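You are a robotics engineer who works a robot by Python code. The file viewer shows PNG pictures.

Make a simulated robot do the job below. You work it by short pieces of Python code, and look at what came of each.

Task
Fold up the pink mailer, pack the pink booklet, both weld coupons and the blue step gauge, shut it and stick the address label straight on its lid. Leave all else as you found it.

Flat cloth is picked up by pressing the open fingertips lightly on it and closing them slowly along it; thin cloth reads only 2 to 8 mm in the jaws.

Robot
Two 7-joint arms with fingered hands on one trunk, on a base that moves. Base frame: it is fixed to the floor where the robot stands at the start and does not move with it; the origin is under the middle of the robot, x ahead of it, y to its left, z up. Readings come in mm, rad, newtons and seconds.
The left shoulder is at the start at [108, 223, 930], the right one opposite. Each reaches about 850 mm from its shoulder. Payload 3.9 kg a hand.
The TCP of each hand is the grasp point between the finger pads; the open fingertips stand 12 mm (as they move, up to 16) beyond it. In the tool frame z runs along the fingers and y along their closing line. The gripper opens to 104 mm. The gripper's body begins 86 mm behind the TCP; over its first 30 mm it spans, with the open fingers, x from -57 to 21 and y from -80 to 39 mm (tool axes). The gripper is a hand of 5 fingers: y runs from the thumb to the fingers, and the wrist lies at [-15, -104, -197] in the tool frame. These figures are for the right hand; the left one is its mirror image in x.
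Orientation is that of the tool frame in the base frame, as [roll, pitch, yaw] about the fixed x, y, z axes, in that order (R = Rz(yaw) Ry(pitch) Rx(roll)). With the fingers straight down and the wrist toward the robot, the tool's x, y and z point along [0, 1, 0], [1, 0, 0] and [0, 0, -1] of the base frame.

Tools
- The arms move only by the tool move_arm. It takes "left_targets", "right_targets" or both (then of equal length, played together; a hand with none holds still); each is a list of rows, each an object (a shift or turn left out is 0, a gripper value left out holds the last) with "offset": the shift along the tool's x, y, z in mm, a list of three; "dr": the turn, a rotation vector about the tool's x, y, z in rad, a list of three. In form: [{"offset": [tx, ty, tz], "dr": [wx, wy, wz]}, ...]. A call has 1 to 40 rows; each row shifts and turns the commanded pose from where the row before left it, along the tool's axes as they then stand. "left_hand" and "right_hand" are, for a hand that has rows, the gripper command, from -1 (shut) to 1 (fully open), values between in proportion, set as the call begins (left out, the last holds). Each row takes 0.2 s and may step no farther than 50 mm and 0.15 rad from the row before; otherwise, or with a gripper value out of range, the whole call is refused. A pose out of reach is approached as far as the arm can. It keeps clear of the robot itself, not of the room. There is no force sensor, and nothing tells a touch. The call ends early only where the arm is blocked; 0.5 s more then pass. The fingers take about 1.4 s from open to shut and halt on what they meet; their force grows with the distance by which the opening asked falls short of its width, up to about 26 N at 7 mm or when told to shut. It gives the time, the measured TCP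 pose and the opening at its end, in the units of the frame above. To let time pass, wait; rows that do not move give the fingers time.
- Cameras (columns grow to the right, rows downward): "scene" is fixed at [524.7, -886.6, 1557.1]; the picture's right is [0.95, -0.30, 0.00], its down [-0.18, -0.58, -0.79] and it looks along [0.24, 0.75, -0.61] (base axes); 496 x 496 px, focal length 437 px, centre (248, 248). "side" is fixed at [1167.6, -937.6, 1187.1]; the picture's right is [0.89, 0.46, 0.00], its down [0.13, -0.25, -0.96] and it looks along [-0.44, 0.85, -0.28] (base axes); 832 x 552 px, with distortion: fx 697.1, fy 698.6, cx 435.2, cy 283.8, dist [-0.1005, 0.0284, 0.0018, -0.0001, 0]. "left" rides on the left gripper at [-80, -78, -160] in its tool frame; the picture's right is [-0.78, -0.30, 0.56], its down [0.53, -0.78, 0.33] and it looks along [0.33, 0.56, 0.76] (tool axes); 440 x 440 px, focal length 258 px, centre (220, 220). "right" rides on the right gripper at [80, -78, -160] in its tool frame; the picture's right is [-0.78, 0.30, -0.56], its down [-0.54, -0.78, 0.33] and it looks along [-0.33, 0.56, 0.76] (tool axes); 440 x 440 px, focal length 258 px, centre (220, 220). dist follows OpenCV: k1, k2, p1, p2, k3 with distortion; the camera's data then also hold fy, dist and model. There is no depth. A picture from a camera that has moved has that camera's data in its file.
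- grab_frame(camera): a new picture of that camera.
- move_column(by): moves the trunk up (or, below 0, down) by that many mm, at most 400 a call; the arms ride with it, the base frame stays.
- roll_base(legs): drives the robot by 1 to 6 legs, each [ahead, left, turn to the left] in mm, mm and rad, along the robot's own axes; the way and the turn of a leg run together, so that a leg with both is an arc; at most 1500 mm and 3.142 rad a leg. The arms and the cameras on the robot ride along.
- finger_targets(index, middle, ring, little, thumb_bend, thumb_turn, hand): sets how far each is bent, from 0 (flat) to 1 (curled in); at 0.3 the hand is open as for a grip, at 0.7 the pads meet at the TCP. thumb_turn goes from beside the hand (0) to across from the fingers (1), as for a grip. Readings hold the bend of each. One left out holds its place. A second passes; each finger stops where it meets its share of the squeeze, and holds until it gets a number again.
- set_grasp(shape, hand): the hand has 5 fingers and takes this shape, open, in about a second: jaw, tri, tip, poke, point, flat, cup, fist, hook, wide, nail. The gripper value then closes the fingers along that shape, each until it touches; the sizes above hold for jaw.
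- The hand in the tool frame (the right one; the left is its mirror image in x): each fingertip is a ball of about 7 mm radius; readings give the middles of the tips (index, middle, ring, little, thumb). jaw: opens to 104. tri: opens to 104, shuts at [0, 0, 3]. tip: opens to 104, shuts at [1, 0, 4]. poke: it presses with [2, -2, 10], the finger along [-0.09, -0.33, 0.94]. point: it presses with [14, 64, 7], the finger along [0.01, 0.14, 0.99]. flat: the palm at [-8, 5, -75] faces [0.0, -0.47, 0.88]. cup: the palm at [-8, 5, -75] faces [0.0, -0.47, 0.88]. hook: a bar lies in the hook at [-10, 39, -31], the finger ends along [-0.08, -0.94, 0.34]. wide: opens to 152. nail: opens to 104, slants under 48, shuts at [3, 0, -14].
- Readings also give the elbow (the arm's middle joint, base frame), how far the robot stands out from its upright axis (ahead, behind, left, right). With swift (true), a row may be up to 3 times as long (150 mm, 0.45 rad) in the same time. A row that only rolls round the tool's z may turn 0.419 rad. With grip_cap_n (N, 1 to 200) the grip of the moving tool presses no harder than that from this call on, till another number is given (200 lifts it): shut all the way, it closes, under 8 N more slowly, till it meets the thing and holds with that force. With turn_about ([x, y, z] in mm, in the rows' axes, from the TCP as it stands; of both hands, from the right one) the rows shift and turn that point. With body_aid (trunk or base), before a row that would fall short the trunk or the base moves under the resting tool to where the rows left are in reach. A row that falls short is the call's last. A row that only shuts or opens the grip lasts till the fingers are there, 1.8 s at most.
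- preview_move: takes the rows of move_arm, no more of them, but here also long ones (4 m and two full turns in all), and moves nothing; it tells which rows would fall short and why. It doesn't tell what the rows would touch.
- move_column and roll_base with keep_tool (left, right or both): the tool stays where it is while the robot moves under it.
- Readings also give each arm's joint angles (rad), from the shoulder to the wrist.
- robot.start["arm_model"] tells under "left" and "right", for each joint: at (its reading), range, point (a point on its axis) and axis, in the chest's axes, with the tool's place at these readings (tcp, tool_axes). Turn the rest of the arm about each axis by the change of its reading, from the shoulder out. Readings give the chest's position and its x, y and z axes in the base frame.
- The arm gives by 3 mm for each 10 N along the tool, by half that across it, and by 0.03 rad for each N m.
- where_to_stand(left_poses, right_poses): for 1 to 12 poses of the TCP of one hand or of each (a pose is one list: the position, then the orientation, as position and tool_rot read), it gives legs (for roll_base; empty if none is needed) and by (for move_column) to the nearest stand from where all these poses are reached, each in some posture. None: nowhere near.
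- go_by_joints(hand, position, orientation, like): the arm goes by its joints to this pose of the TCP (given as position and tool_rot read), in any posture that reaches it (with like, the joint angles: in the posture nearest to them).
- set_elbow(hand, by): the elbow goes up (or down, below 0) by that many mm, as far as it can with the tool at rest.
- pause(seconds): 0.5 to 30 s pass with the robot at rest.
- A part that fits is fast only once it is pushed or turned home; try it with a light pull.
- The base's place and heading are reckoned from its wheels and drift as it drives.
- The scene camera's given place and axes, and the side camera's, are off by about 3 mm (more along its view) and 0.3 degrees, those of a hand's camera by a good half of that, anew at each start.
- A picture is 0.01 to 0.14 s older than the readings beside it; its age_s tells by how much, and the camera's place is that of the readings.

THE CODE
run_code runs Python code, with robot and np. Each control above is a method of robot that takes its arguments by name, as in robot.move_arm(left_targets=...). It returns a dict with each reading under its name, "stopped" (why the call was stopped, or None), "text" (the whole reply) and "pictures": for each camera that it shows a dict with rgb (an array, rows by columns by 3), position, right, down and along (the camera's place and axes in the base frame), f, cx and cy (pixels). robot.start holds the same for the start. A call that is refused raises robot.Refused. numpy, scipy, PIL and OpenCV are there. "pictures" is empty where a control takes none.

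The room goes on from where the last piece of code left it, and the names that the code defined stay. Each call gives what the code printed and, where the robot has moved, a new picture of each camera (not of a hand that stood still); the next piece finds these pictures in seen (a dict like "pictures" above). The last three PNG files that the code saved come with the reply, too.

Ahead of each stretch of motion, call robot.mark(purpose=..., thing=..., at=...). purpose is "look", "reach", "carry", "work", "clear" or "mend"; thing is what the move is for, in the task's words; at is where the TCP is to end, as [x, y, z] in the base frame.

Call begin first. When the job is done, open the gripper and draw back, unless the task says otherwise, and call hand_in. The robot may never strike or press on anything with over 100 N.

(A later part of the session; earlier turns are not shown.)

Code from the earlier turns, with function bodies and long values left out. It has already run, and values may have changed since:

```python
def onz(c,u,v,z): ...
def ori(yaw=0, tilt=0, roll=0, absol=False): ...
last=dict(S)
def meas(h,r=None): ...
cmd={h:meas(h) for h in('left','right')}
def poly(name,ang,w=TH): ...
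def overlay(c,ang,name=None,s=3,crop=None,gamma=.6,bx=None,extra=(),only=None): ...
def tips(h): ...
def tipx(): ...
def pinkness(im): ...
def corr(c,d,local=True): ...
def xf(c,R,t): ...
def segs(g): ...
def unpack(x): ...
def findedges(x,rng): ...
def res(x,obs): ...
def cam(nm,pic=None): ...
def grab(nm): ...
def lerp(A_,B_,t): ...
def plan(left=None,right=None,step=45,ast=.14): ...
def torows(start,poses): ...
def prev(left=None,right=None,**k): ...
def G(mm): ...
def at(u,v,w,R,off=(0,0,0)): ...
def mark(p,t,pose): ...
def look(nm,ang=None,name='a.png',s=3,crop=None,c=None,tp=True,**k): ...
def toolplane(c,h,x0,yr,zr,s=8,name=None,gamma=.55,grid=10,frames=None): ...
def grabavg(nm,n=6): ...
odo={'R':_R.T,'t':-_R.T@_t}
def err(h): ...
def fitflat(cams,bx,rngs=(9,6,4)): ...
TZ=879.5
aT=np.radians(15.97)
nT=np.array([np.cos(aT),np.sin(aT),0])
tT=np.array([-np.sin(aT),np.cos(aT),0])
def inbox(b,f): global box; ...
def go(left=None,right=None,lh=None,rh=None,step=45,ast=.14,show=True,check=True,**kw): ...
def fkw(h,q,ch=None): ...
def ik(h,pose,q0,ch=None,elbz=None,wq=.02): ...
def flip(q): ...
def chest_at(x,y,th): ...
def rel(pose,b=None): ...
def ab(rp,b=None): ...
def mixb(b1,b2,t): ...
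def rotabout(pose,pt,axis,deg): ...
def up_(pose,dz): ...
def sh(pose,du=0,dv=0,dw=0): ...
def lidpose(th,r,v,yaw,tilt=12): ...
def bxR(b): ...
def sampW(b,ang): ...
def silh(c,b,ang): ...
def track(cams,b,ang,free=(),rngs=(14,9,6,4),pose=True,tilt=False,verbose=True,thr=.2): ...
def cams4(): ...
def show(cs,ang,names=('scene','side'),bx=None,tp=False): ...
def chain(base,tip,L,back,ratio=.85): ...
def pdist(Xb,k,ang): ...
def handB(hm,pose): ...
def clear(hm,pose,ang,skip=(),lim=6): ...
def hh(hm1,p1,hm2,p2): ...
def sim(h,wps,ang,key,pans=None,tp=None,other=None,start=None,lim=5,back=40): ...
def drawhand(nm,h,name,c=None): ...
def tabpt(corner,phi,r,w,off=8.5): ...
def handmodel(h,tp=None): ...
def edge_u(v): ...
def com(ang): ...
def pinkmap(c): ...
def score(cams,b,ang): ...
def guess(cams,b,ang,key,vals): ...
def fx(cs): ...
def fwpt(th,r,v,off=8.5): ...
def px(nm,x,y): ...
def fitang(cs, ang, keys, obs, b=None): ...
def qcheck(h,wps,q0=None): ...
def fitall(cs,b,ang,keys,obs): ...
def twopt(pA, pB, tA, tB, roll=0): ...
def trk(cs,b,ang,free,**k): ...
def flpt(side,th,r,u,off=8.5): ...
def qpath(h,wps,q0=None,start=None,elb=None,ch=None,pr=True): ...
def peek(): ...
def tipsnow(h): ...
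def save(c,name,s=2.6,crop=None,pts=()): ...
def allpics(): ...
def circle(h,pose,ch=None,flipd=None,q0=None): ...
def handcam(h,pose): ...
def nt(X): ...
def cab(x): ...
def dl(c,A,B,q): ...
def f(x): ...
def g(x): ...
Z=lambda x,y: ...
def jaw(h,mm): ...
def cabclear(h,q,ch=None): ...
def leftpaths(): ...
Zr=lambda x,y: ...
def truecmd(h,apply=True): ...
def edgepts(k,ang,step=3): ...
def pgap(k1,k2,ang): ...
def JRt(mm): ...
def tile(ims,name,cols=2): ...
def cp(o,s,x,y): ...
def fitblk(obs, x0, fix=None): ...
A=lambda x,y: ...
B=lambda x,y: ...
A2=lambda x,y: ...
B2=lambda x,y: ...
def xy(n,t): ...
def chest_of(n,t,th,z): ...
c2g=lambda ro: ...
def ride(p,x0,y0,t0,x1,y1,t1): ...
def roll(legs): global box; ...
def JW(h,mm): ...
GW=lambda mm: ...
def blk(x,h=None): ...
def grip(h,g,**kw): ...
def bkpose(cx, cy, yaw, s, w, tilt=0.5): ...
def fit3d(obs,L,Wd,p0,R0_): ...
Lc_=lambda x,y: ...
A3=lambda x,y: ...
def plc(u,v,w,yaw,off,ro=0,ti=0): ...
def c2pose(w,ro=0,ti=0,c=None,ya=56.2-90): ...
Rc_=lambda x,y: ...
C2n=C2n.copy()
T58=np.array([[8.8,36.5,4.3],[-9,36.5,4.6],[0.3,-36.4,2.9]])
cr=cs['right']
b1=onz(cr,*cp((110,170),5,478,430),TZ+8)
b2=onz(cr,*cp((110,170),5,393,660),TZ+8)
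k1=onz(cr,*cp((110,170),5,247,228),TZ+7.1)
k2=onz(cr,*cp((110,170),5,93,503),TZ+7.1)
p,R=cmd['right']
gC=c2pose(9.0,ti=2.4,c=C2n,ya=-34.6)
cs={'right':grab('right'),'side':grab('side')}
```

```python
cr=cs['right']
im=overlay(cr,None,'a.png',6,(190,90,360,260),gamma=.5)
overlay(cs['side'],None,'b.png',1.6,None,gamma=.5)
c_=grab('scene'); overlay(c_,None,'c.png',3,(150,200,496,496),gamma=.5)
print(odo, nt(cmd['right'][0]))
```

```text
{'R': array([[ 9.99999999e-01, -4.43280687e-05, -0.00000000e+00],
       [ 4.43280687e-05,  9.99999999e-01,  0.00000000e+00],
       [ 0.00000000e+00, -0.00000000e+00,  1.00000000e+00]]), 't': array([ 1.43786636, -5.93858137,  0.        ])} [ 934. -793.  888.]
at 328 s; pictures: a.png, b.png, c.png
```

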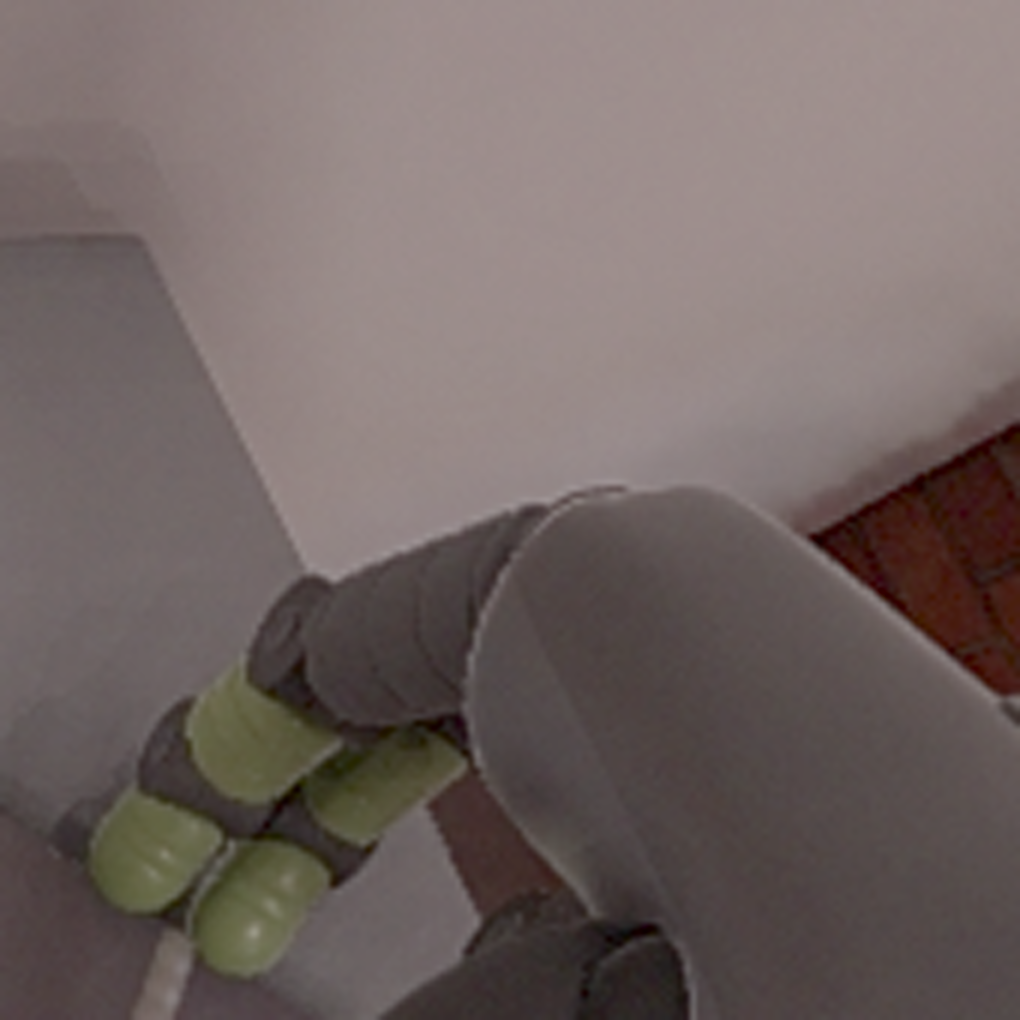

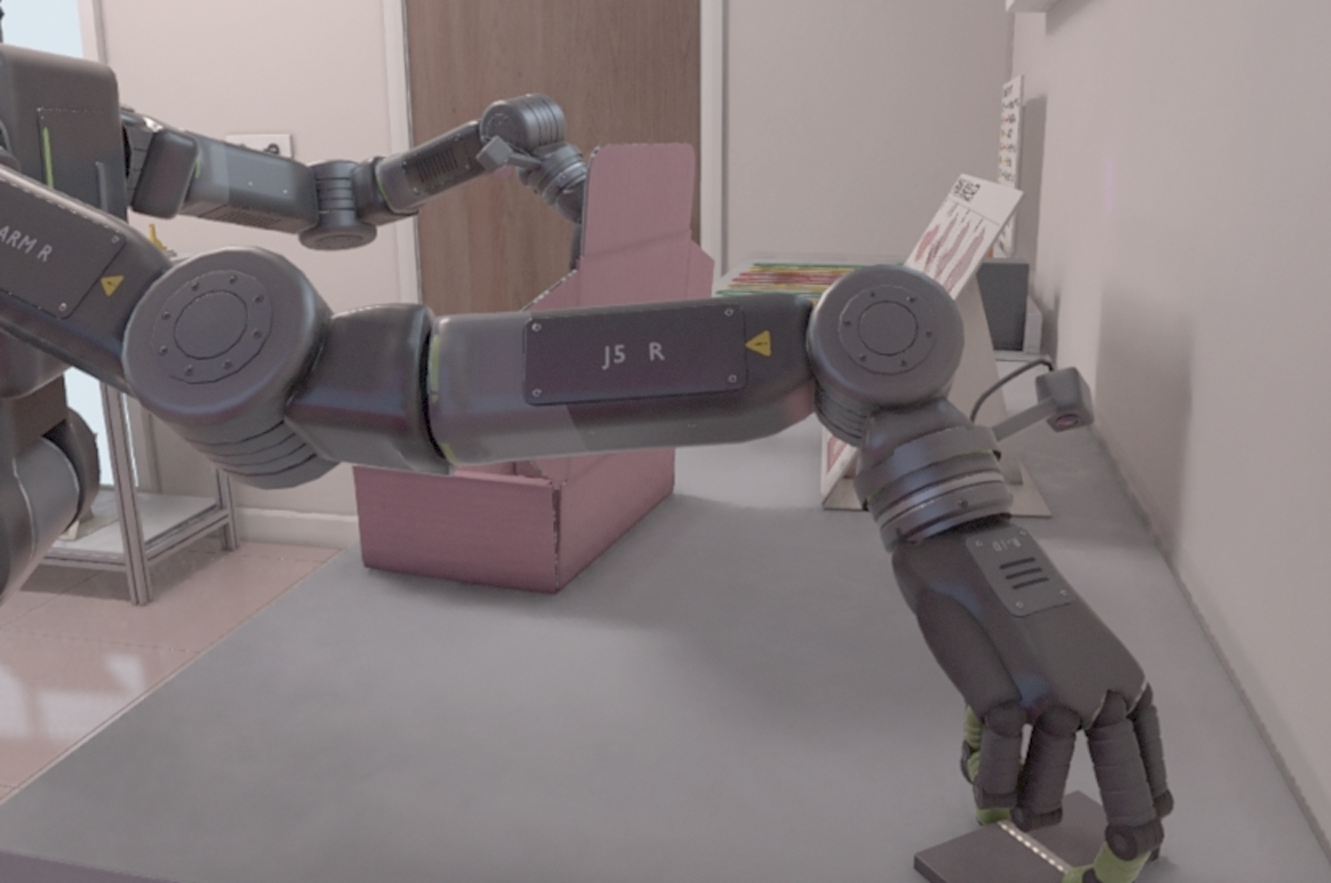

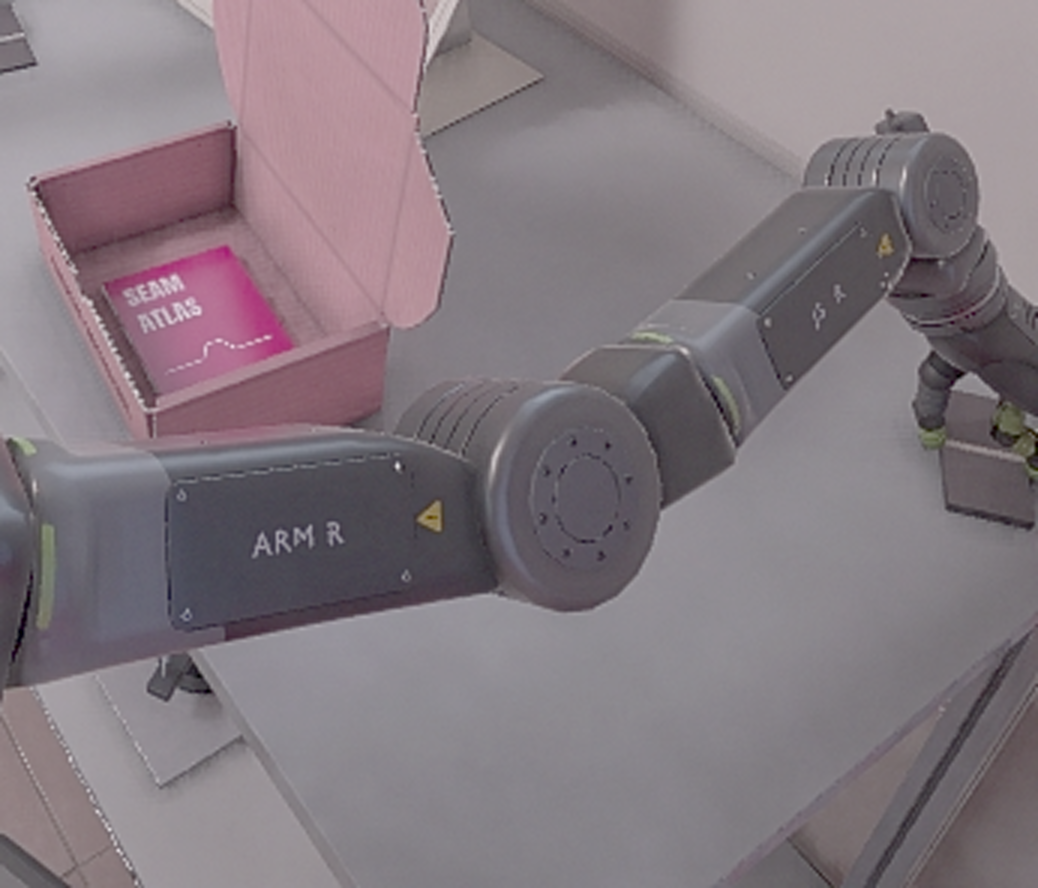

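```python
def ntf(X): X=np.asarray(X,float); return np.stack([X@nT,X@tT],-1).round(1) if len(nT)==3 else np.stack([X[...,:2]@nT,X[...,:2]@tT],-1).round(1)
for uv in [(140,238),(303,570),(428,803),(483,915)]:
    print('hand',ntf(onz(cr,*cp((190,90),6,*uv),TZ+1)))
for uv in [(1036,612),(690,884)]:
    print('scene',ntf(onz(c_,*cp((150,200),3,*uv),TZ+1)))
for uv in [(2,850),(230,881)]:
    print('side',ntf(onz(cs['side'],*cp((0,0),1.6,*uv),TZ+1)))
k1=onz(cr,*cp((110,170),5,298,205),TZ+7.1); k2=onz(cr,*cp((110,170),5,135,497),TZ+7.1); b1=onz(cr,*cp((110,170),5,550,375),TZ+8); b2=onz(cr,*cp((110,170),5,466,645),TZ+8)
p,R=meas('right'); print(((np.array([b1,b2,k1,k2])-p)@R).round(1))
```

```text
hand [1062.7 -873.8]
hand [ 996.5 -873.6]
hand [ 951.6 -875.9]
hand [ 930.9 -875.8]
scene [ 860.1 -878.2]
scene [ 580.9 -872.6]
side [ 475.6 -880.8]
side [ 590.9 -875. ]
[[ -1.5  22.8   6.3]
 [ -2.5 -23.5   4.4]
 [ 47.6  24.6   7.5]
 [ 48.8 -26.8   5.3]]
at 328 s; pictures: none, as the robot has not moved
```

```python
yT=np.degrees(aT)
def tpose(n,t,w,ya=0,ti=0,ro=0): return (np.array([*xy(n,t),TZ+w]),ori(yT+ya,ti,ro,absol=True))
n0,t0_=ntf(cmd['right'][0]); print(n0,t0_)
wp=[tpose(905,-797,9,-36,2),tpose(875,-812,9,-20,1.5),tpose(850,-832,9,-7,1.2),tpose(840,-850,9,0,1.2)]
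q,_=qpath('right',wp+[tpose(840,-865,9,0,1.2),tpose(840,-895,7,0,1.2)]); print(cabclear('right',q))
prev(right=wp+[tpose(840,-895,7,0,1.2)],step=12,ast=.08);
```

```text
934.1 -792.6
0 [ 0.94  0.76 -0.48  0.97  0.31 -1.32  0.93] elb [ 717. -639. 1044.] j6 0.69 e0
1 [ 0.77  0.94 -0.46  1.19  0.57 -1.21  0.73] elb [ 699. -706. 1045.] j6 0.80 e0
2 [ 0.64  1.1  -0.44  1.28  0.83 -1.07  0.52] elb [ 683. -755. 1063.] j6 0.94 e0
3 [ 0.59  1.18 -0.44  1.28  1.   -0.98  0.34] elb [ 675. -775. 1077.] j6 1.03 e0
4 [ 0.58  1.19 -0.44  1.25  1.04 -0.96  0.3 ] elb [ 674. -779. 1081.] j6 1.05 e0
5 [ 0.57  1.22 -0.43  1.17  1.12 -0.92  0.2 ] elb [ 672. -785. 1087.] j6 1.09 e0
(149, 133)
17 rows: every row is in reach
right fingertips at the last pose, as now bent (base frame): [[1078.0, -613.0, 884.0], [1083.0, -629.0, 885.0], [1053.0, -655.0, 949.0], [1055.0, -666.0, 954.0], [1024.0, -638.0, 883.0]]
at 328 s; pictures: scene, side
```

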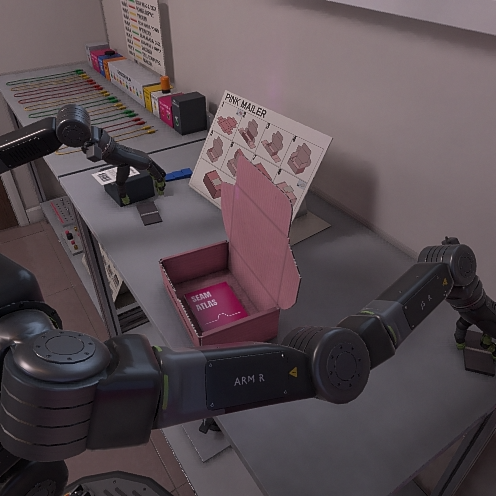

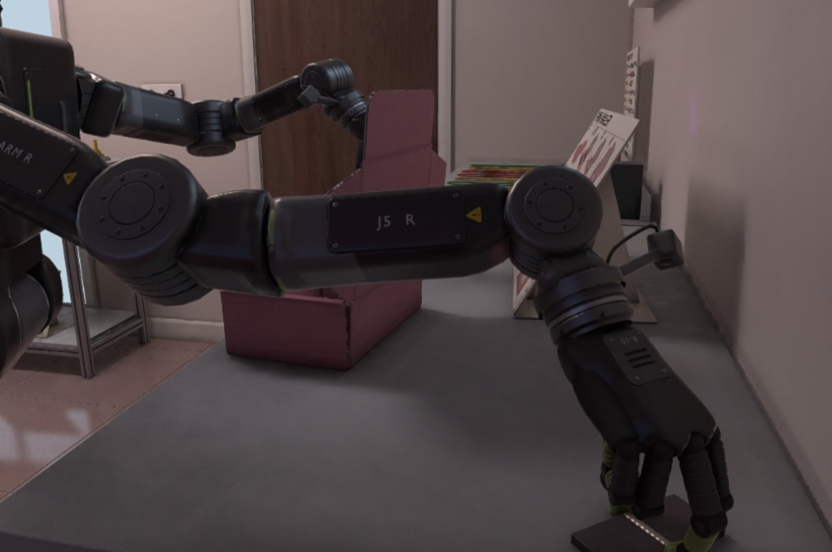

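```python
mark('work','weld coupon',tpose(840,-862,9,0,1.2))
go(right=wp,rh=G(47),step=12,ast=.08)
print(last['right_fingertips'],(tips('right')[:,2]-TZ).round(1))
cs={'right':grab('right'),'scene':grab('scene')}
overlay(cs['right'],None,'a.png',4,(100,130,350,400),extra=tipx())
overlay(cs['scene'],None,'b.png',6,(346,280,496,496),extra=tipx())
```

```text
t 331.4 stopped: None
left box [-52.1 328.1 124. ] err(box) [-0.1 -0.3 -0.5] rot 0.4 w 71.6 q [ 1.2   0.91 -0.98  1.77  1.22 -1.18  0.22] elb [ 148.   77. 1105.]
right box [ 321.4 -393.3   13.2] err(box) [-0.4  2.4  4.2] rot 0.5 w 47.0 q [ 0.51  1.11 -0.25  1.3   0.92 -1.05  0.3 ] elb [ 671. -769. 1058.]
[[10.4, 27.4, 3.9], [-7.3, 28.6, 3.8], [-24.8, -6.4, -62.2], [-36.0, -7.7, -66.9], [-0.5, -34.1, 2.8]] [10.1 10.2 75.1 79.7  9.4]
at 331 s; pictures: scene, right, side, a.png, b.png
```

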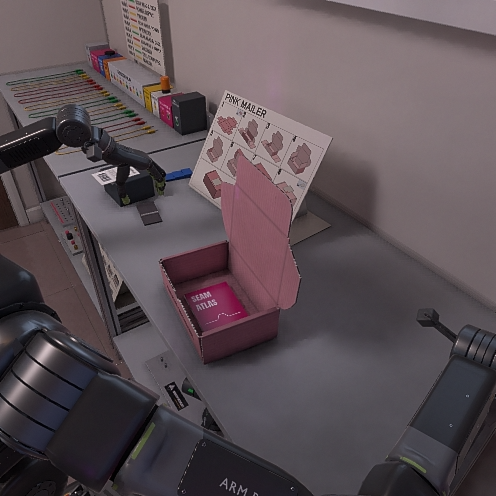

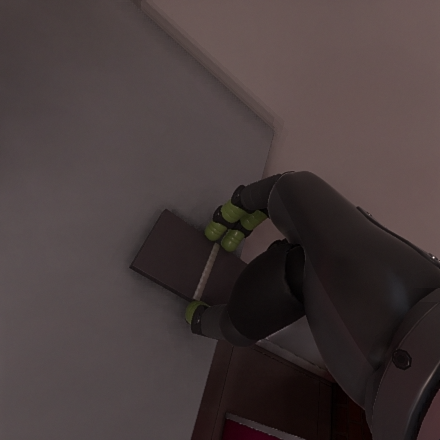

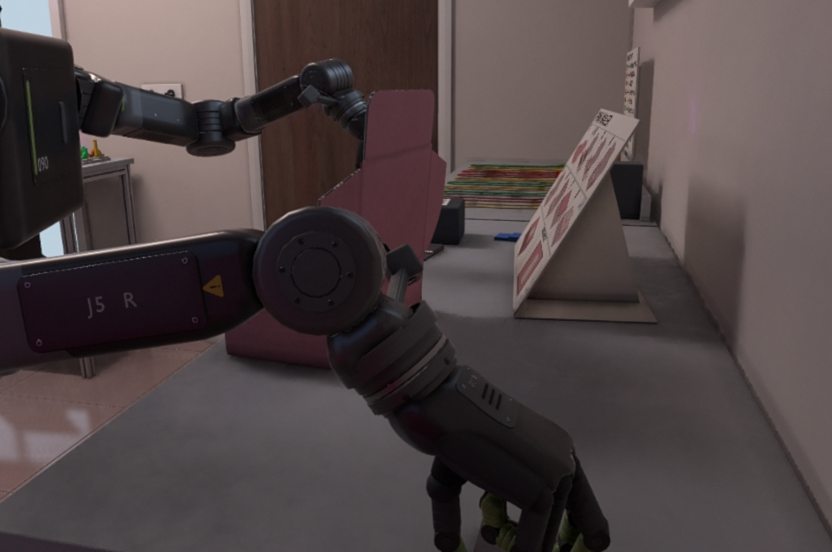

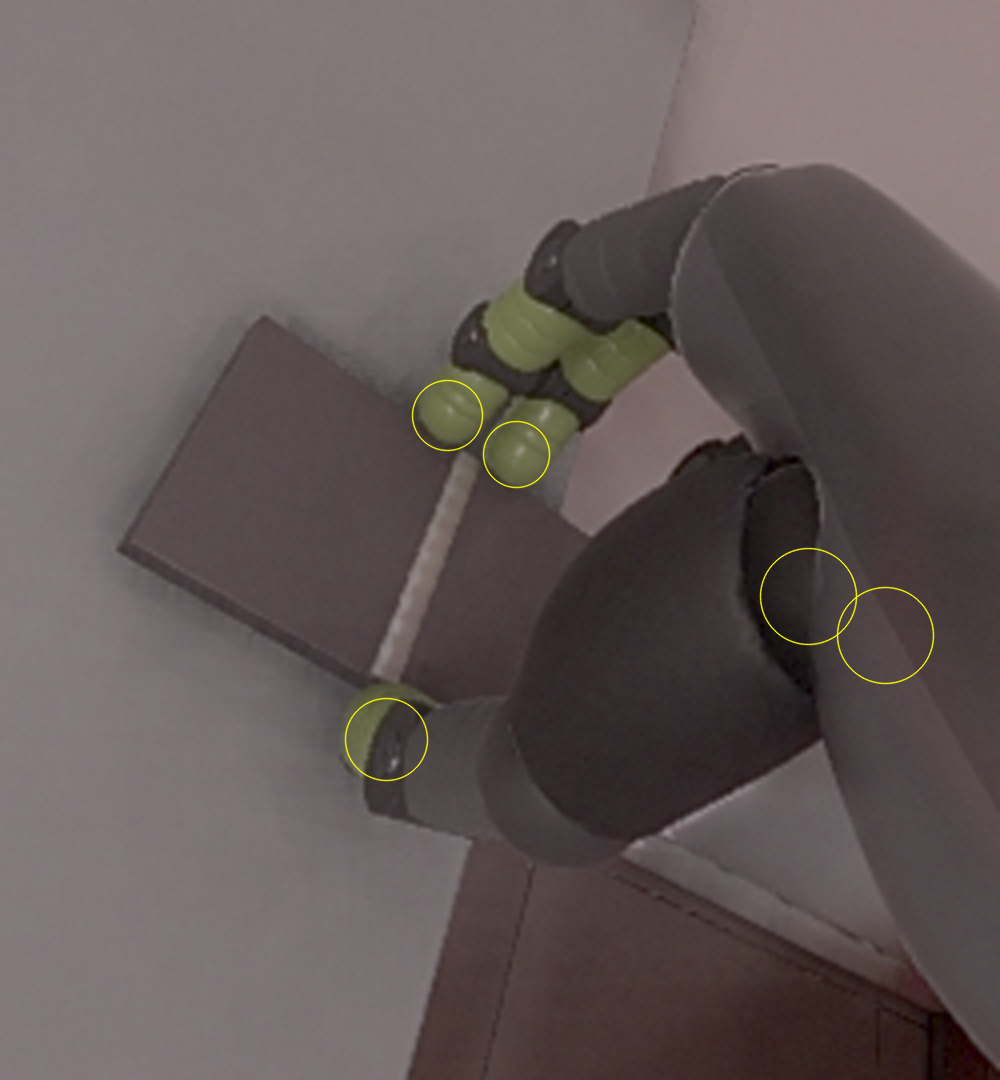

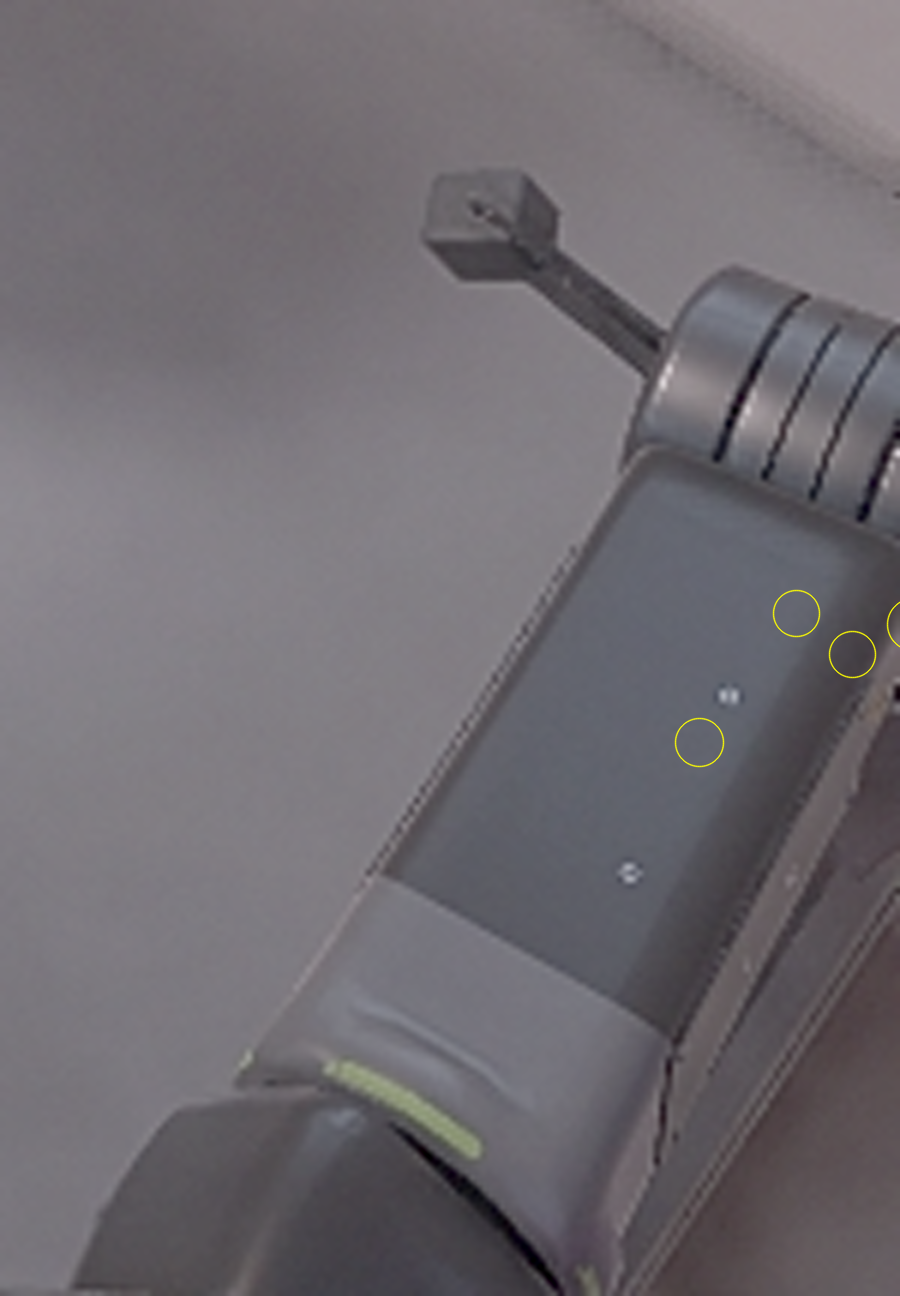

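```python
cr=cs['right']; o_=(100,130)
for uv in [(697,20),(650,190),(560,505),(472,843),(410,1076)]:
    print('edge',ntf(onz(cr,*cp(o_,4,*uv),TZ+1.5)))
for uv in [(265,316),(128,541),(467,457),(387,678),(588,535)]:
    print('coupon',ntf(onz(cr,*cp(o_,4,*uv),TZ+7.5)))
print(ntf(tips('right')),ntf(meas('right')[0]))
```

```text
edge [1054.4 -874.8]
edge [ 972.9 -874.7]
edge [ 869.6 -873.8]
edge [ 798.6 -875. ]
edge [ 762.8 -875.3]
coupon [ 865.5 -796.7]
coupon [ 815.7 -794.5]
coupon [ 863.3 -845.9]
coupon [ 815.8 -845.4]
coupon [ 863.1 -878.8]
[[ 867.4 -837.3]
 [ 868.6 -855. ]
 [ 831.7 -872.7]
 [ 830.2 -883.9]
 [ 805.9 -848. ]] [ 839.9 -847.6]
at 331 s; pictures: none, as the robot has not moved
```

```python
go(right=[tpose(840,-860,9.5,0,1.2),tpose(840,-868,10.5,0,1.2)],step=8)
c1=grab('right')
overlay(c1,None,'a.png',4,(100,130,350,400),extra=tipx())
print(ntf(tips('right')),ntf(meas('right')[0]),(tips('right')[:,2]-TZ).round(1))
```

```text
t 332.8 stopped: None
left box [-52.  327.9 124.1] err(box) [-0.  -0.4 -0.4] rot 0.4 w 71.6 q [ 1.2   0.91 -0.98  1.77  1.22 -1.18  0.22] elb [ 149.   77. 1108.]
right box [ 324.4 -413.1   12.6] err(box) [0.4 0.4 2.1] rot 0.2 w 46.8 q [ 0.5   1.13 -0.23  1.26  0.96 -1.03  0.24] elb [ 669. -775. 1061.]
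[[ 867.9 -857.2]
 [ 869.5 -875.9]
 [ 832.5 -892.5]
 [ 831.1 -903.7]
 [ 806.6 -867.1]] [ 840.4 -867.6] [ 9.4 10.2 74.6 79.2 10.3]
at 333 s; pictures: scene, right, side, a.png
```

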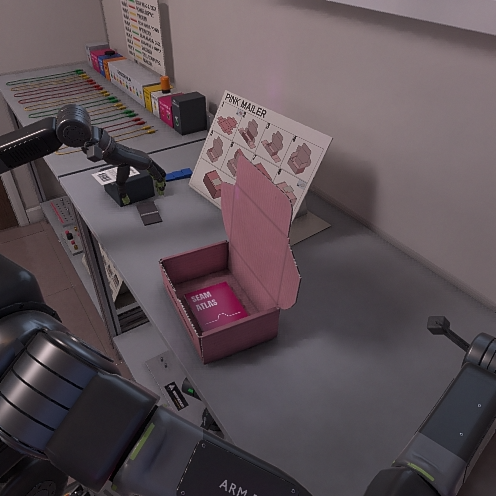

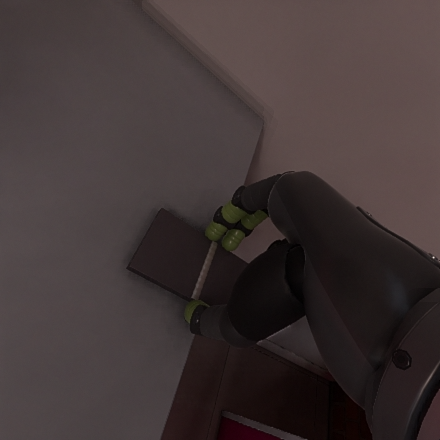

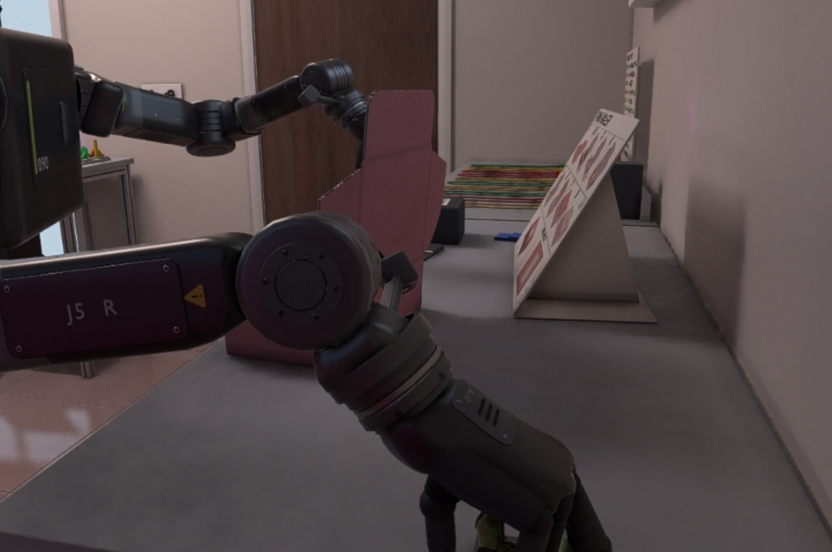

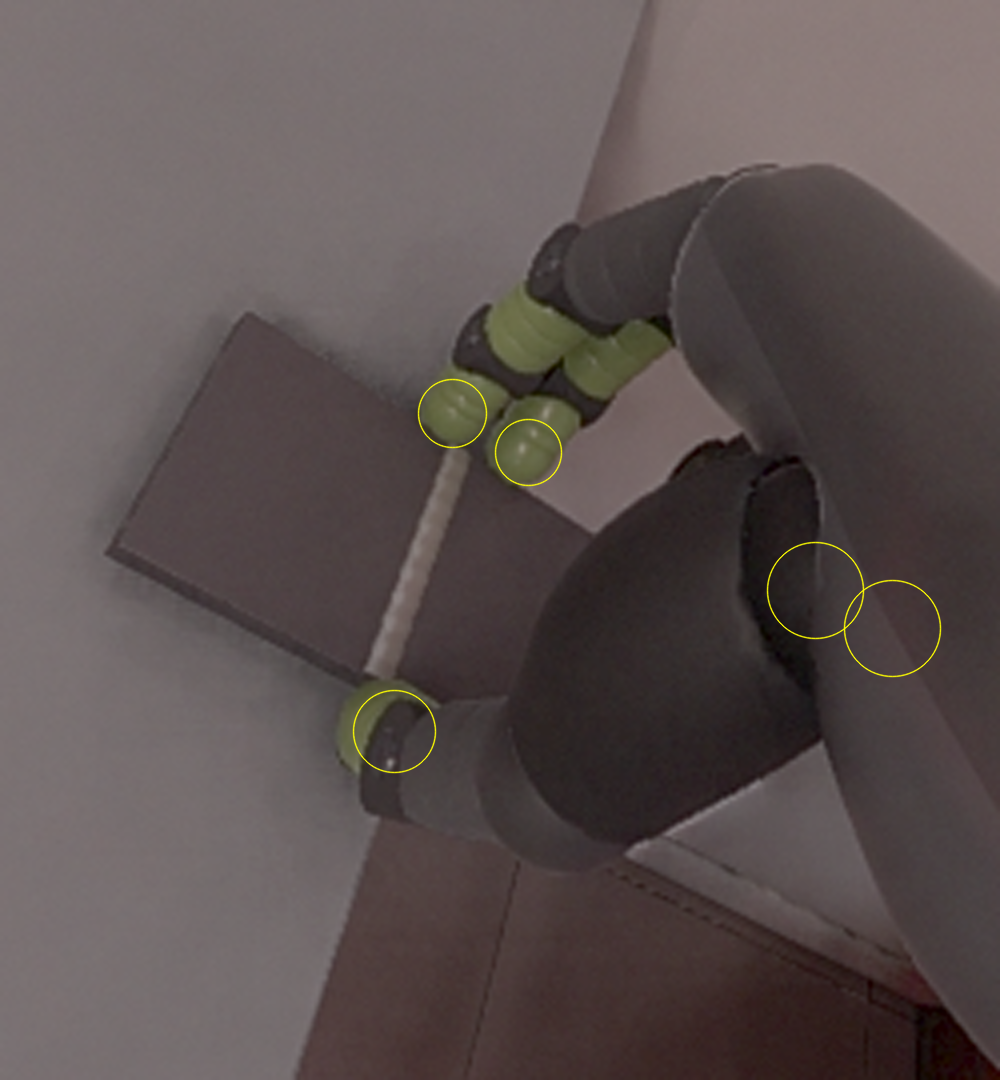

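```python
for uv in [(645,10),(578,218),(378,824),(297,1076)]:
    print('edge',ntf(onz(c1,*cp(o_,4,*uv),TZ+1.5)))
for uv in [(249,312),(114,543),(457,450),(380,674),(590,533)]:
    print('coupon',ntf(onz(c1,*cp(o_,4,*uv),TZ+7.5)))
```

```text
edge [1036.1 -874.3]
edge [ 944.2 -874.6]
edge [ 794.1 -874.4]
edge [ 757.3 -874.6]
coupon [ 863.2 -812.8]
coupon [ 813.6 -811.8]
coupon [ 862.2 -862. ]
coupon [ 815.  -862.5]
coupon [ 862.6 -897.6]
at 333 s; pictures: none, as the robot has not moved
```

```python
g2=tpose(840,-893.5,7,0,1.0)
mark('reach','weld coupon',g2)
go(right=[tpose(840,-868,12,0,1.2),tpose(840,-868,13.5,0,1.2),tpose(840,-870,15,0,1.2),tpose(840,-882,15,0,1.0),tpose(840,-893,13,0,1.0),g2],rh=G(64),step=15)
c1=grab('right')
overlay(c1,None,'a.png',4,(80,130,330,400),extra=tipx())
print(ntf(tips('right')),ntf(meas('right')[0]),(tips('right')[:,2]-TZ).round(1))
```

```text
t 335.0 stopped: None
left box [-51.5 326.8 124.7] err(box) [ 0.5 -1.5  0.2] rot 0.4 w 71.6 q [ 1.2   0.91 -0.98  1.77  1.22 -1.18  0.22] elb [ 149.   77. 1108.]
right box [ 328.2 -438.8    6.9] err(box) [ 1.1  0.  -0.1] rot 0.3 w 65.6 q [ 0.49  1.14 -0.22  1.19  1.   -1.01  0.16] elb [ 670. -776. 1062.]
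[[ 880.8 -884.1]
 [ 880.7 -901.7]
 [ 832.9 -917.2]
 [ 830.5 -929. ]
 [ 799.7 -893.2]] [ 841.1 -893.6] [ 2.7  3.4 62.  69.2  2.6]
at 335 s; pictures: scene, right, side, a.png
```

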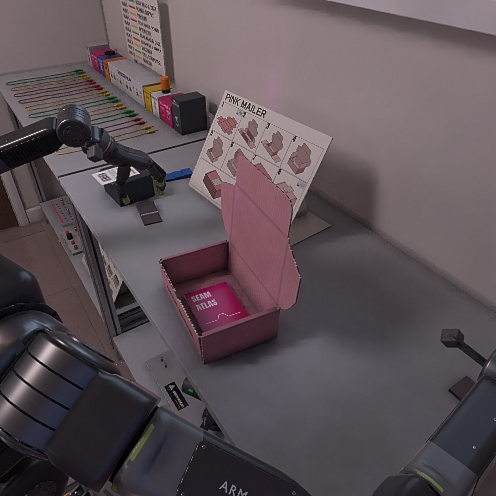

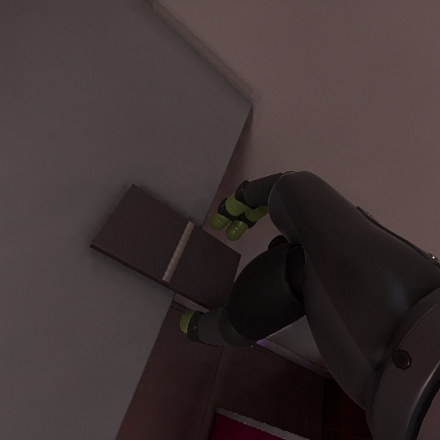

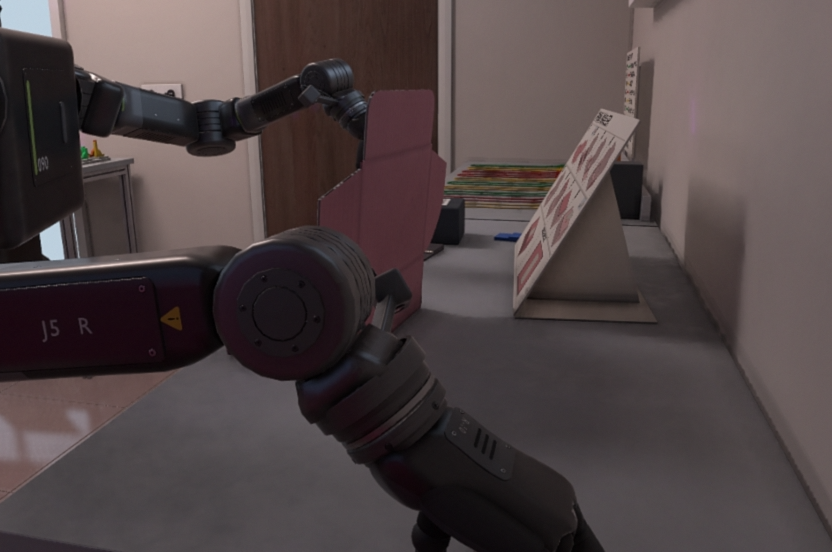

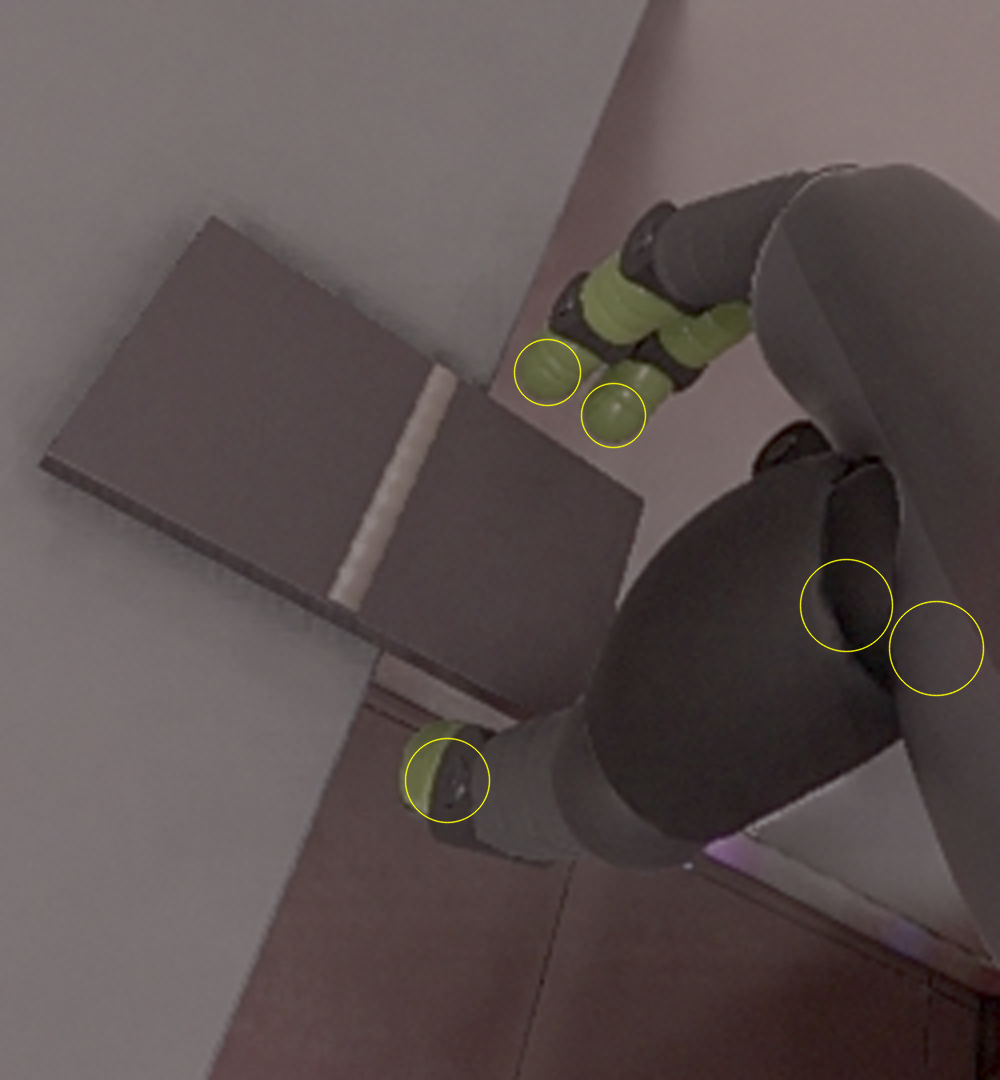

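```python
r=grip('right',-1,grip_cap_n=200)
print(last['right_fingertips'],(tips('right')[:,2]-TZ).round(1))
c1=grab('right')
overlay(c1,None,'a.png',4,(80,130,330,400),extra=tipx())
```

```text
t 336.8 stopped: None
left box [-51.2 326.8 124.7] err(box) [ 0.8 -1.5  0.2] rot 0.4 w 71.6 q [ 1.2   0.91 -0.98  1.77  1.22 -1.18  0.22] elb [ 149.   77. 1108.]
right box [ 327.7 -438.7    6.5] err(box) [ 0.6  0.2 -0.5] rot 0.3 w 39.1 q [ 0.49  1.14 -0.22  1.19  1.   -1.01  0.16] elb [ 671. -776. 1066.]
[[353.3, -426.8, 3.0], [355.9, -444.0, 3.1], [321.4, -462.9, 67.8], [323.7, -475.1, 73.4], [296.3, -442.6, 2.5]] [0.55, 0.55, 0.99, 1.0, 0.55, 1.0]
[[8.7, 26.7, 4.0], [-8.7, 27.2, 4.0], [-23.6, -8.1, -61.3], [-36.0, -7.2, -66.9], [0.0, -31.8, 3.4]] [ 3.   3.  67.8 73.4  2.5]
at 337 s; pictures: scene, right, side, a.png
```

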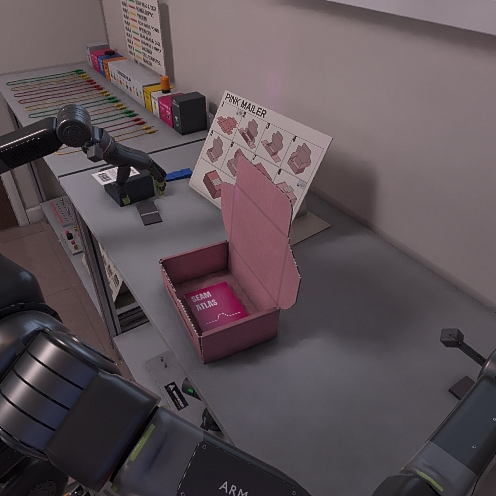

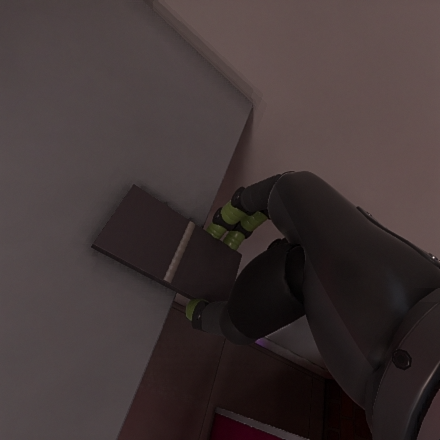

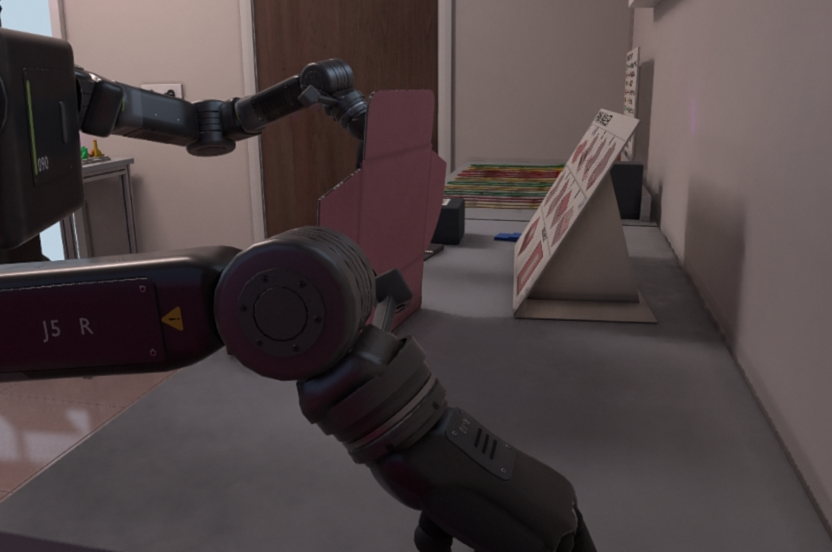

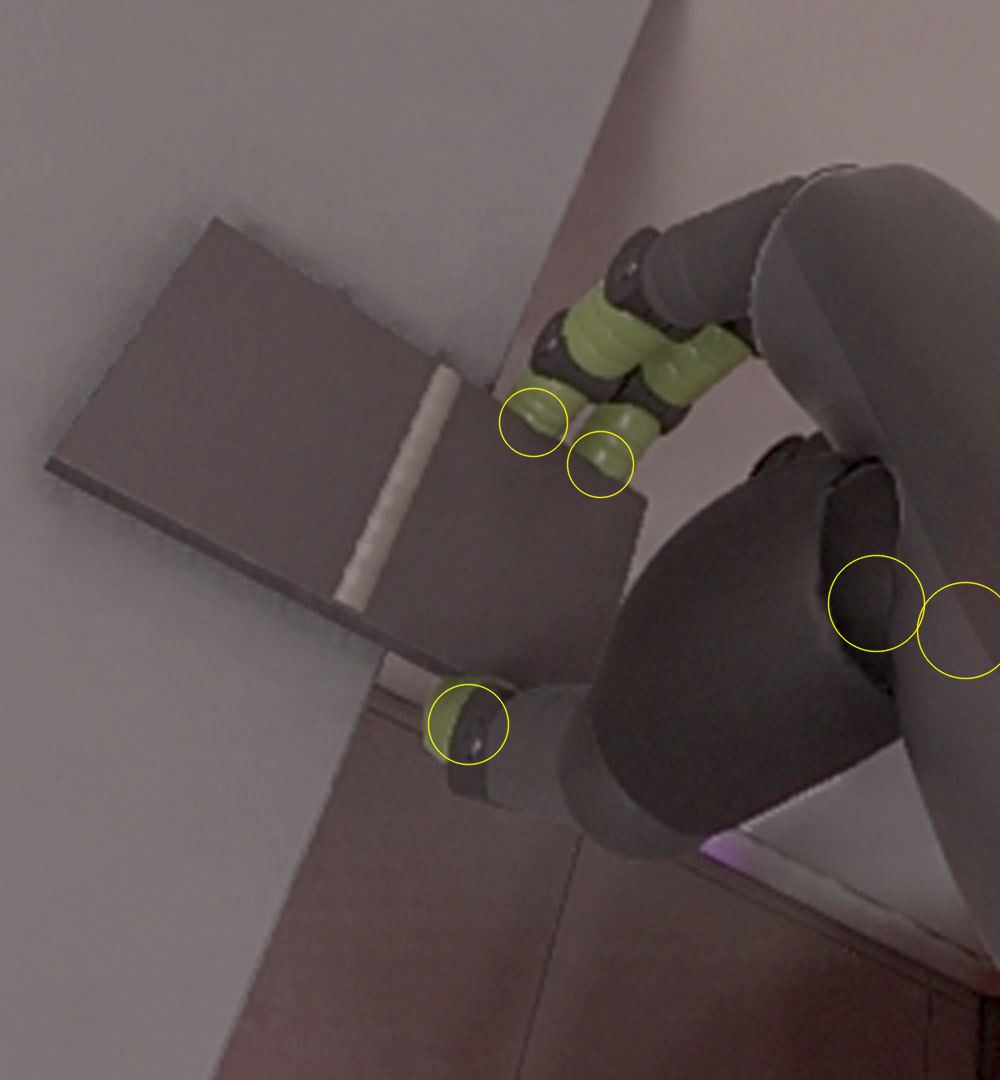

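```python
mark('carry','weld coupon',plc(0,-45,24,0,(0,0,0)))
go(right=[tpose(840,-893,13,0,1.0),tpose(840,-890,20,0,1.0),tpose(838,-875,25,0,1.0),tpose(830,-850,28,0,1.0),tpose(815,-820,30,0,1.0)],step=40)
print(last['right_fingertips'],(tips('right')[:,2]-TZ).round(1))
cs={'right':grab('right'),'side':grab('side')}
overlay(cs['right'],None,'a.png',4,(80,130,330,400),extra=tipx())
overlay(cs['side'],None,'b.png',4,(330,300,630,552),extra=tipx())
```

```text
t 338.3 stopped: None
left box [-51.3 327.  124.5] err(box) [ 0.8 -1.3  0. ] rot 0.4 w 71.6 q [ 1.2   0.91 -0.98  1.77  1.22 -1.18  0.22] elb [ 149.   77. 1108.]
right box [ 293.  -366.7   29.5] err(box) [-0.3  2.3 -0.5] rot 0.5 w 38.3 q [ 0.44  1.15 -0.22  1.49  0.88 -1.13  0.45] elb [ 666. -781. 1061.]
[[8.7, 26.7, 4.0], [-9.4, 26.6, 2.9], [-24.2, -3.9, -65.3], [-37.1, -5.0, -70.9], [0.0, -31.8, 3.4]] [ 25.9  27.2  94.9 100.6  25.5]
at 338 s; pictures: scene, right, side, a.png, b.png
```

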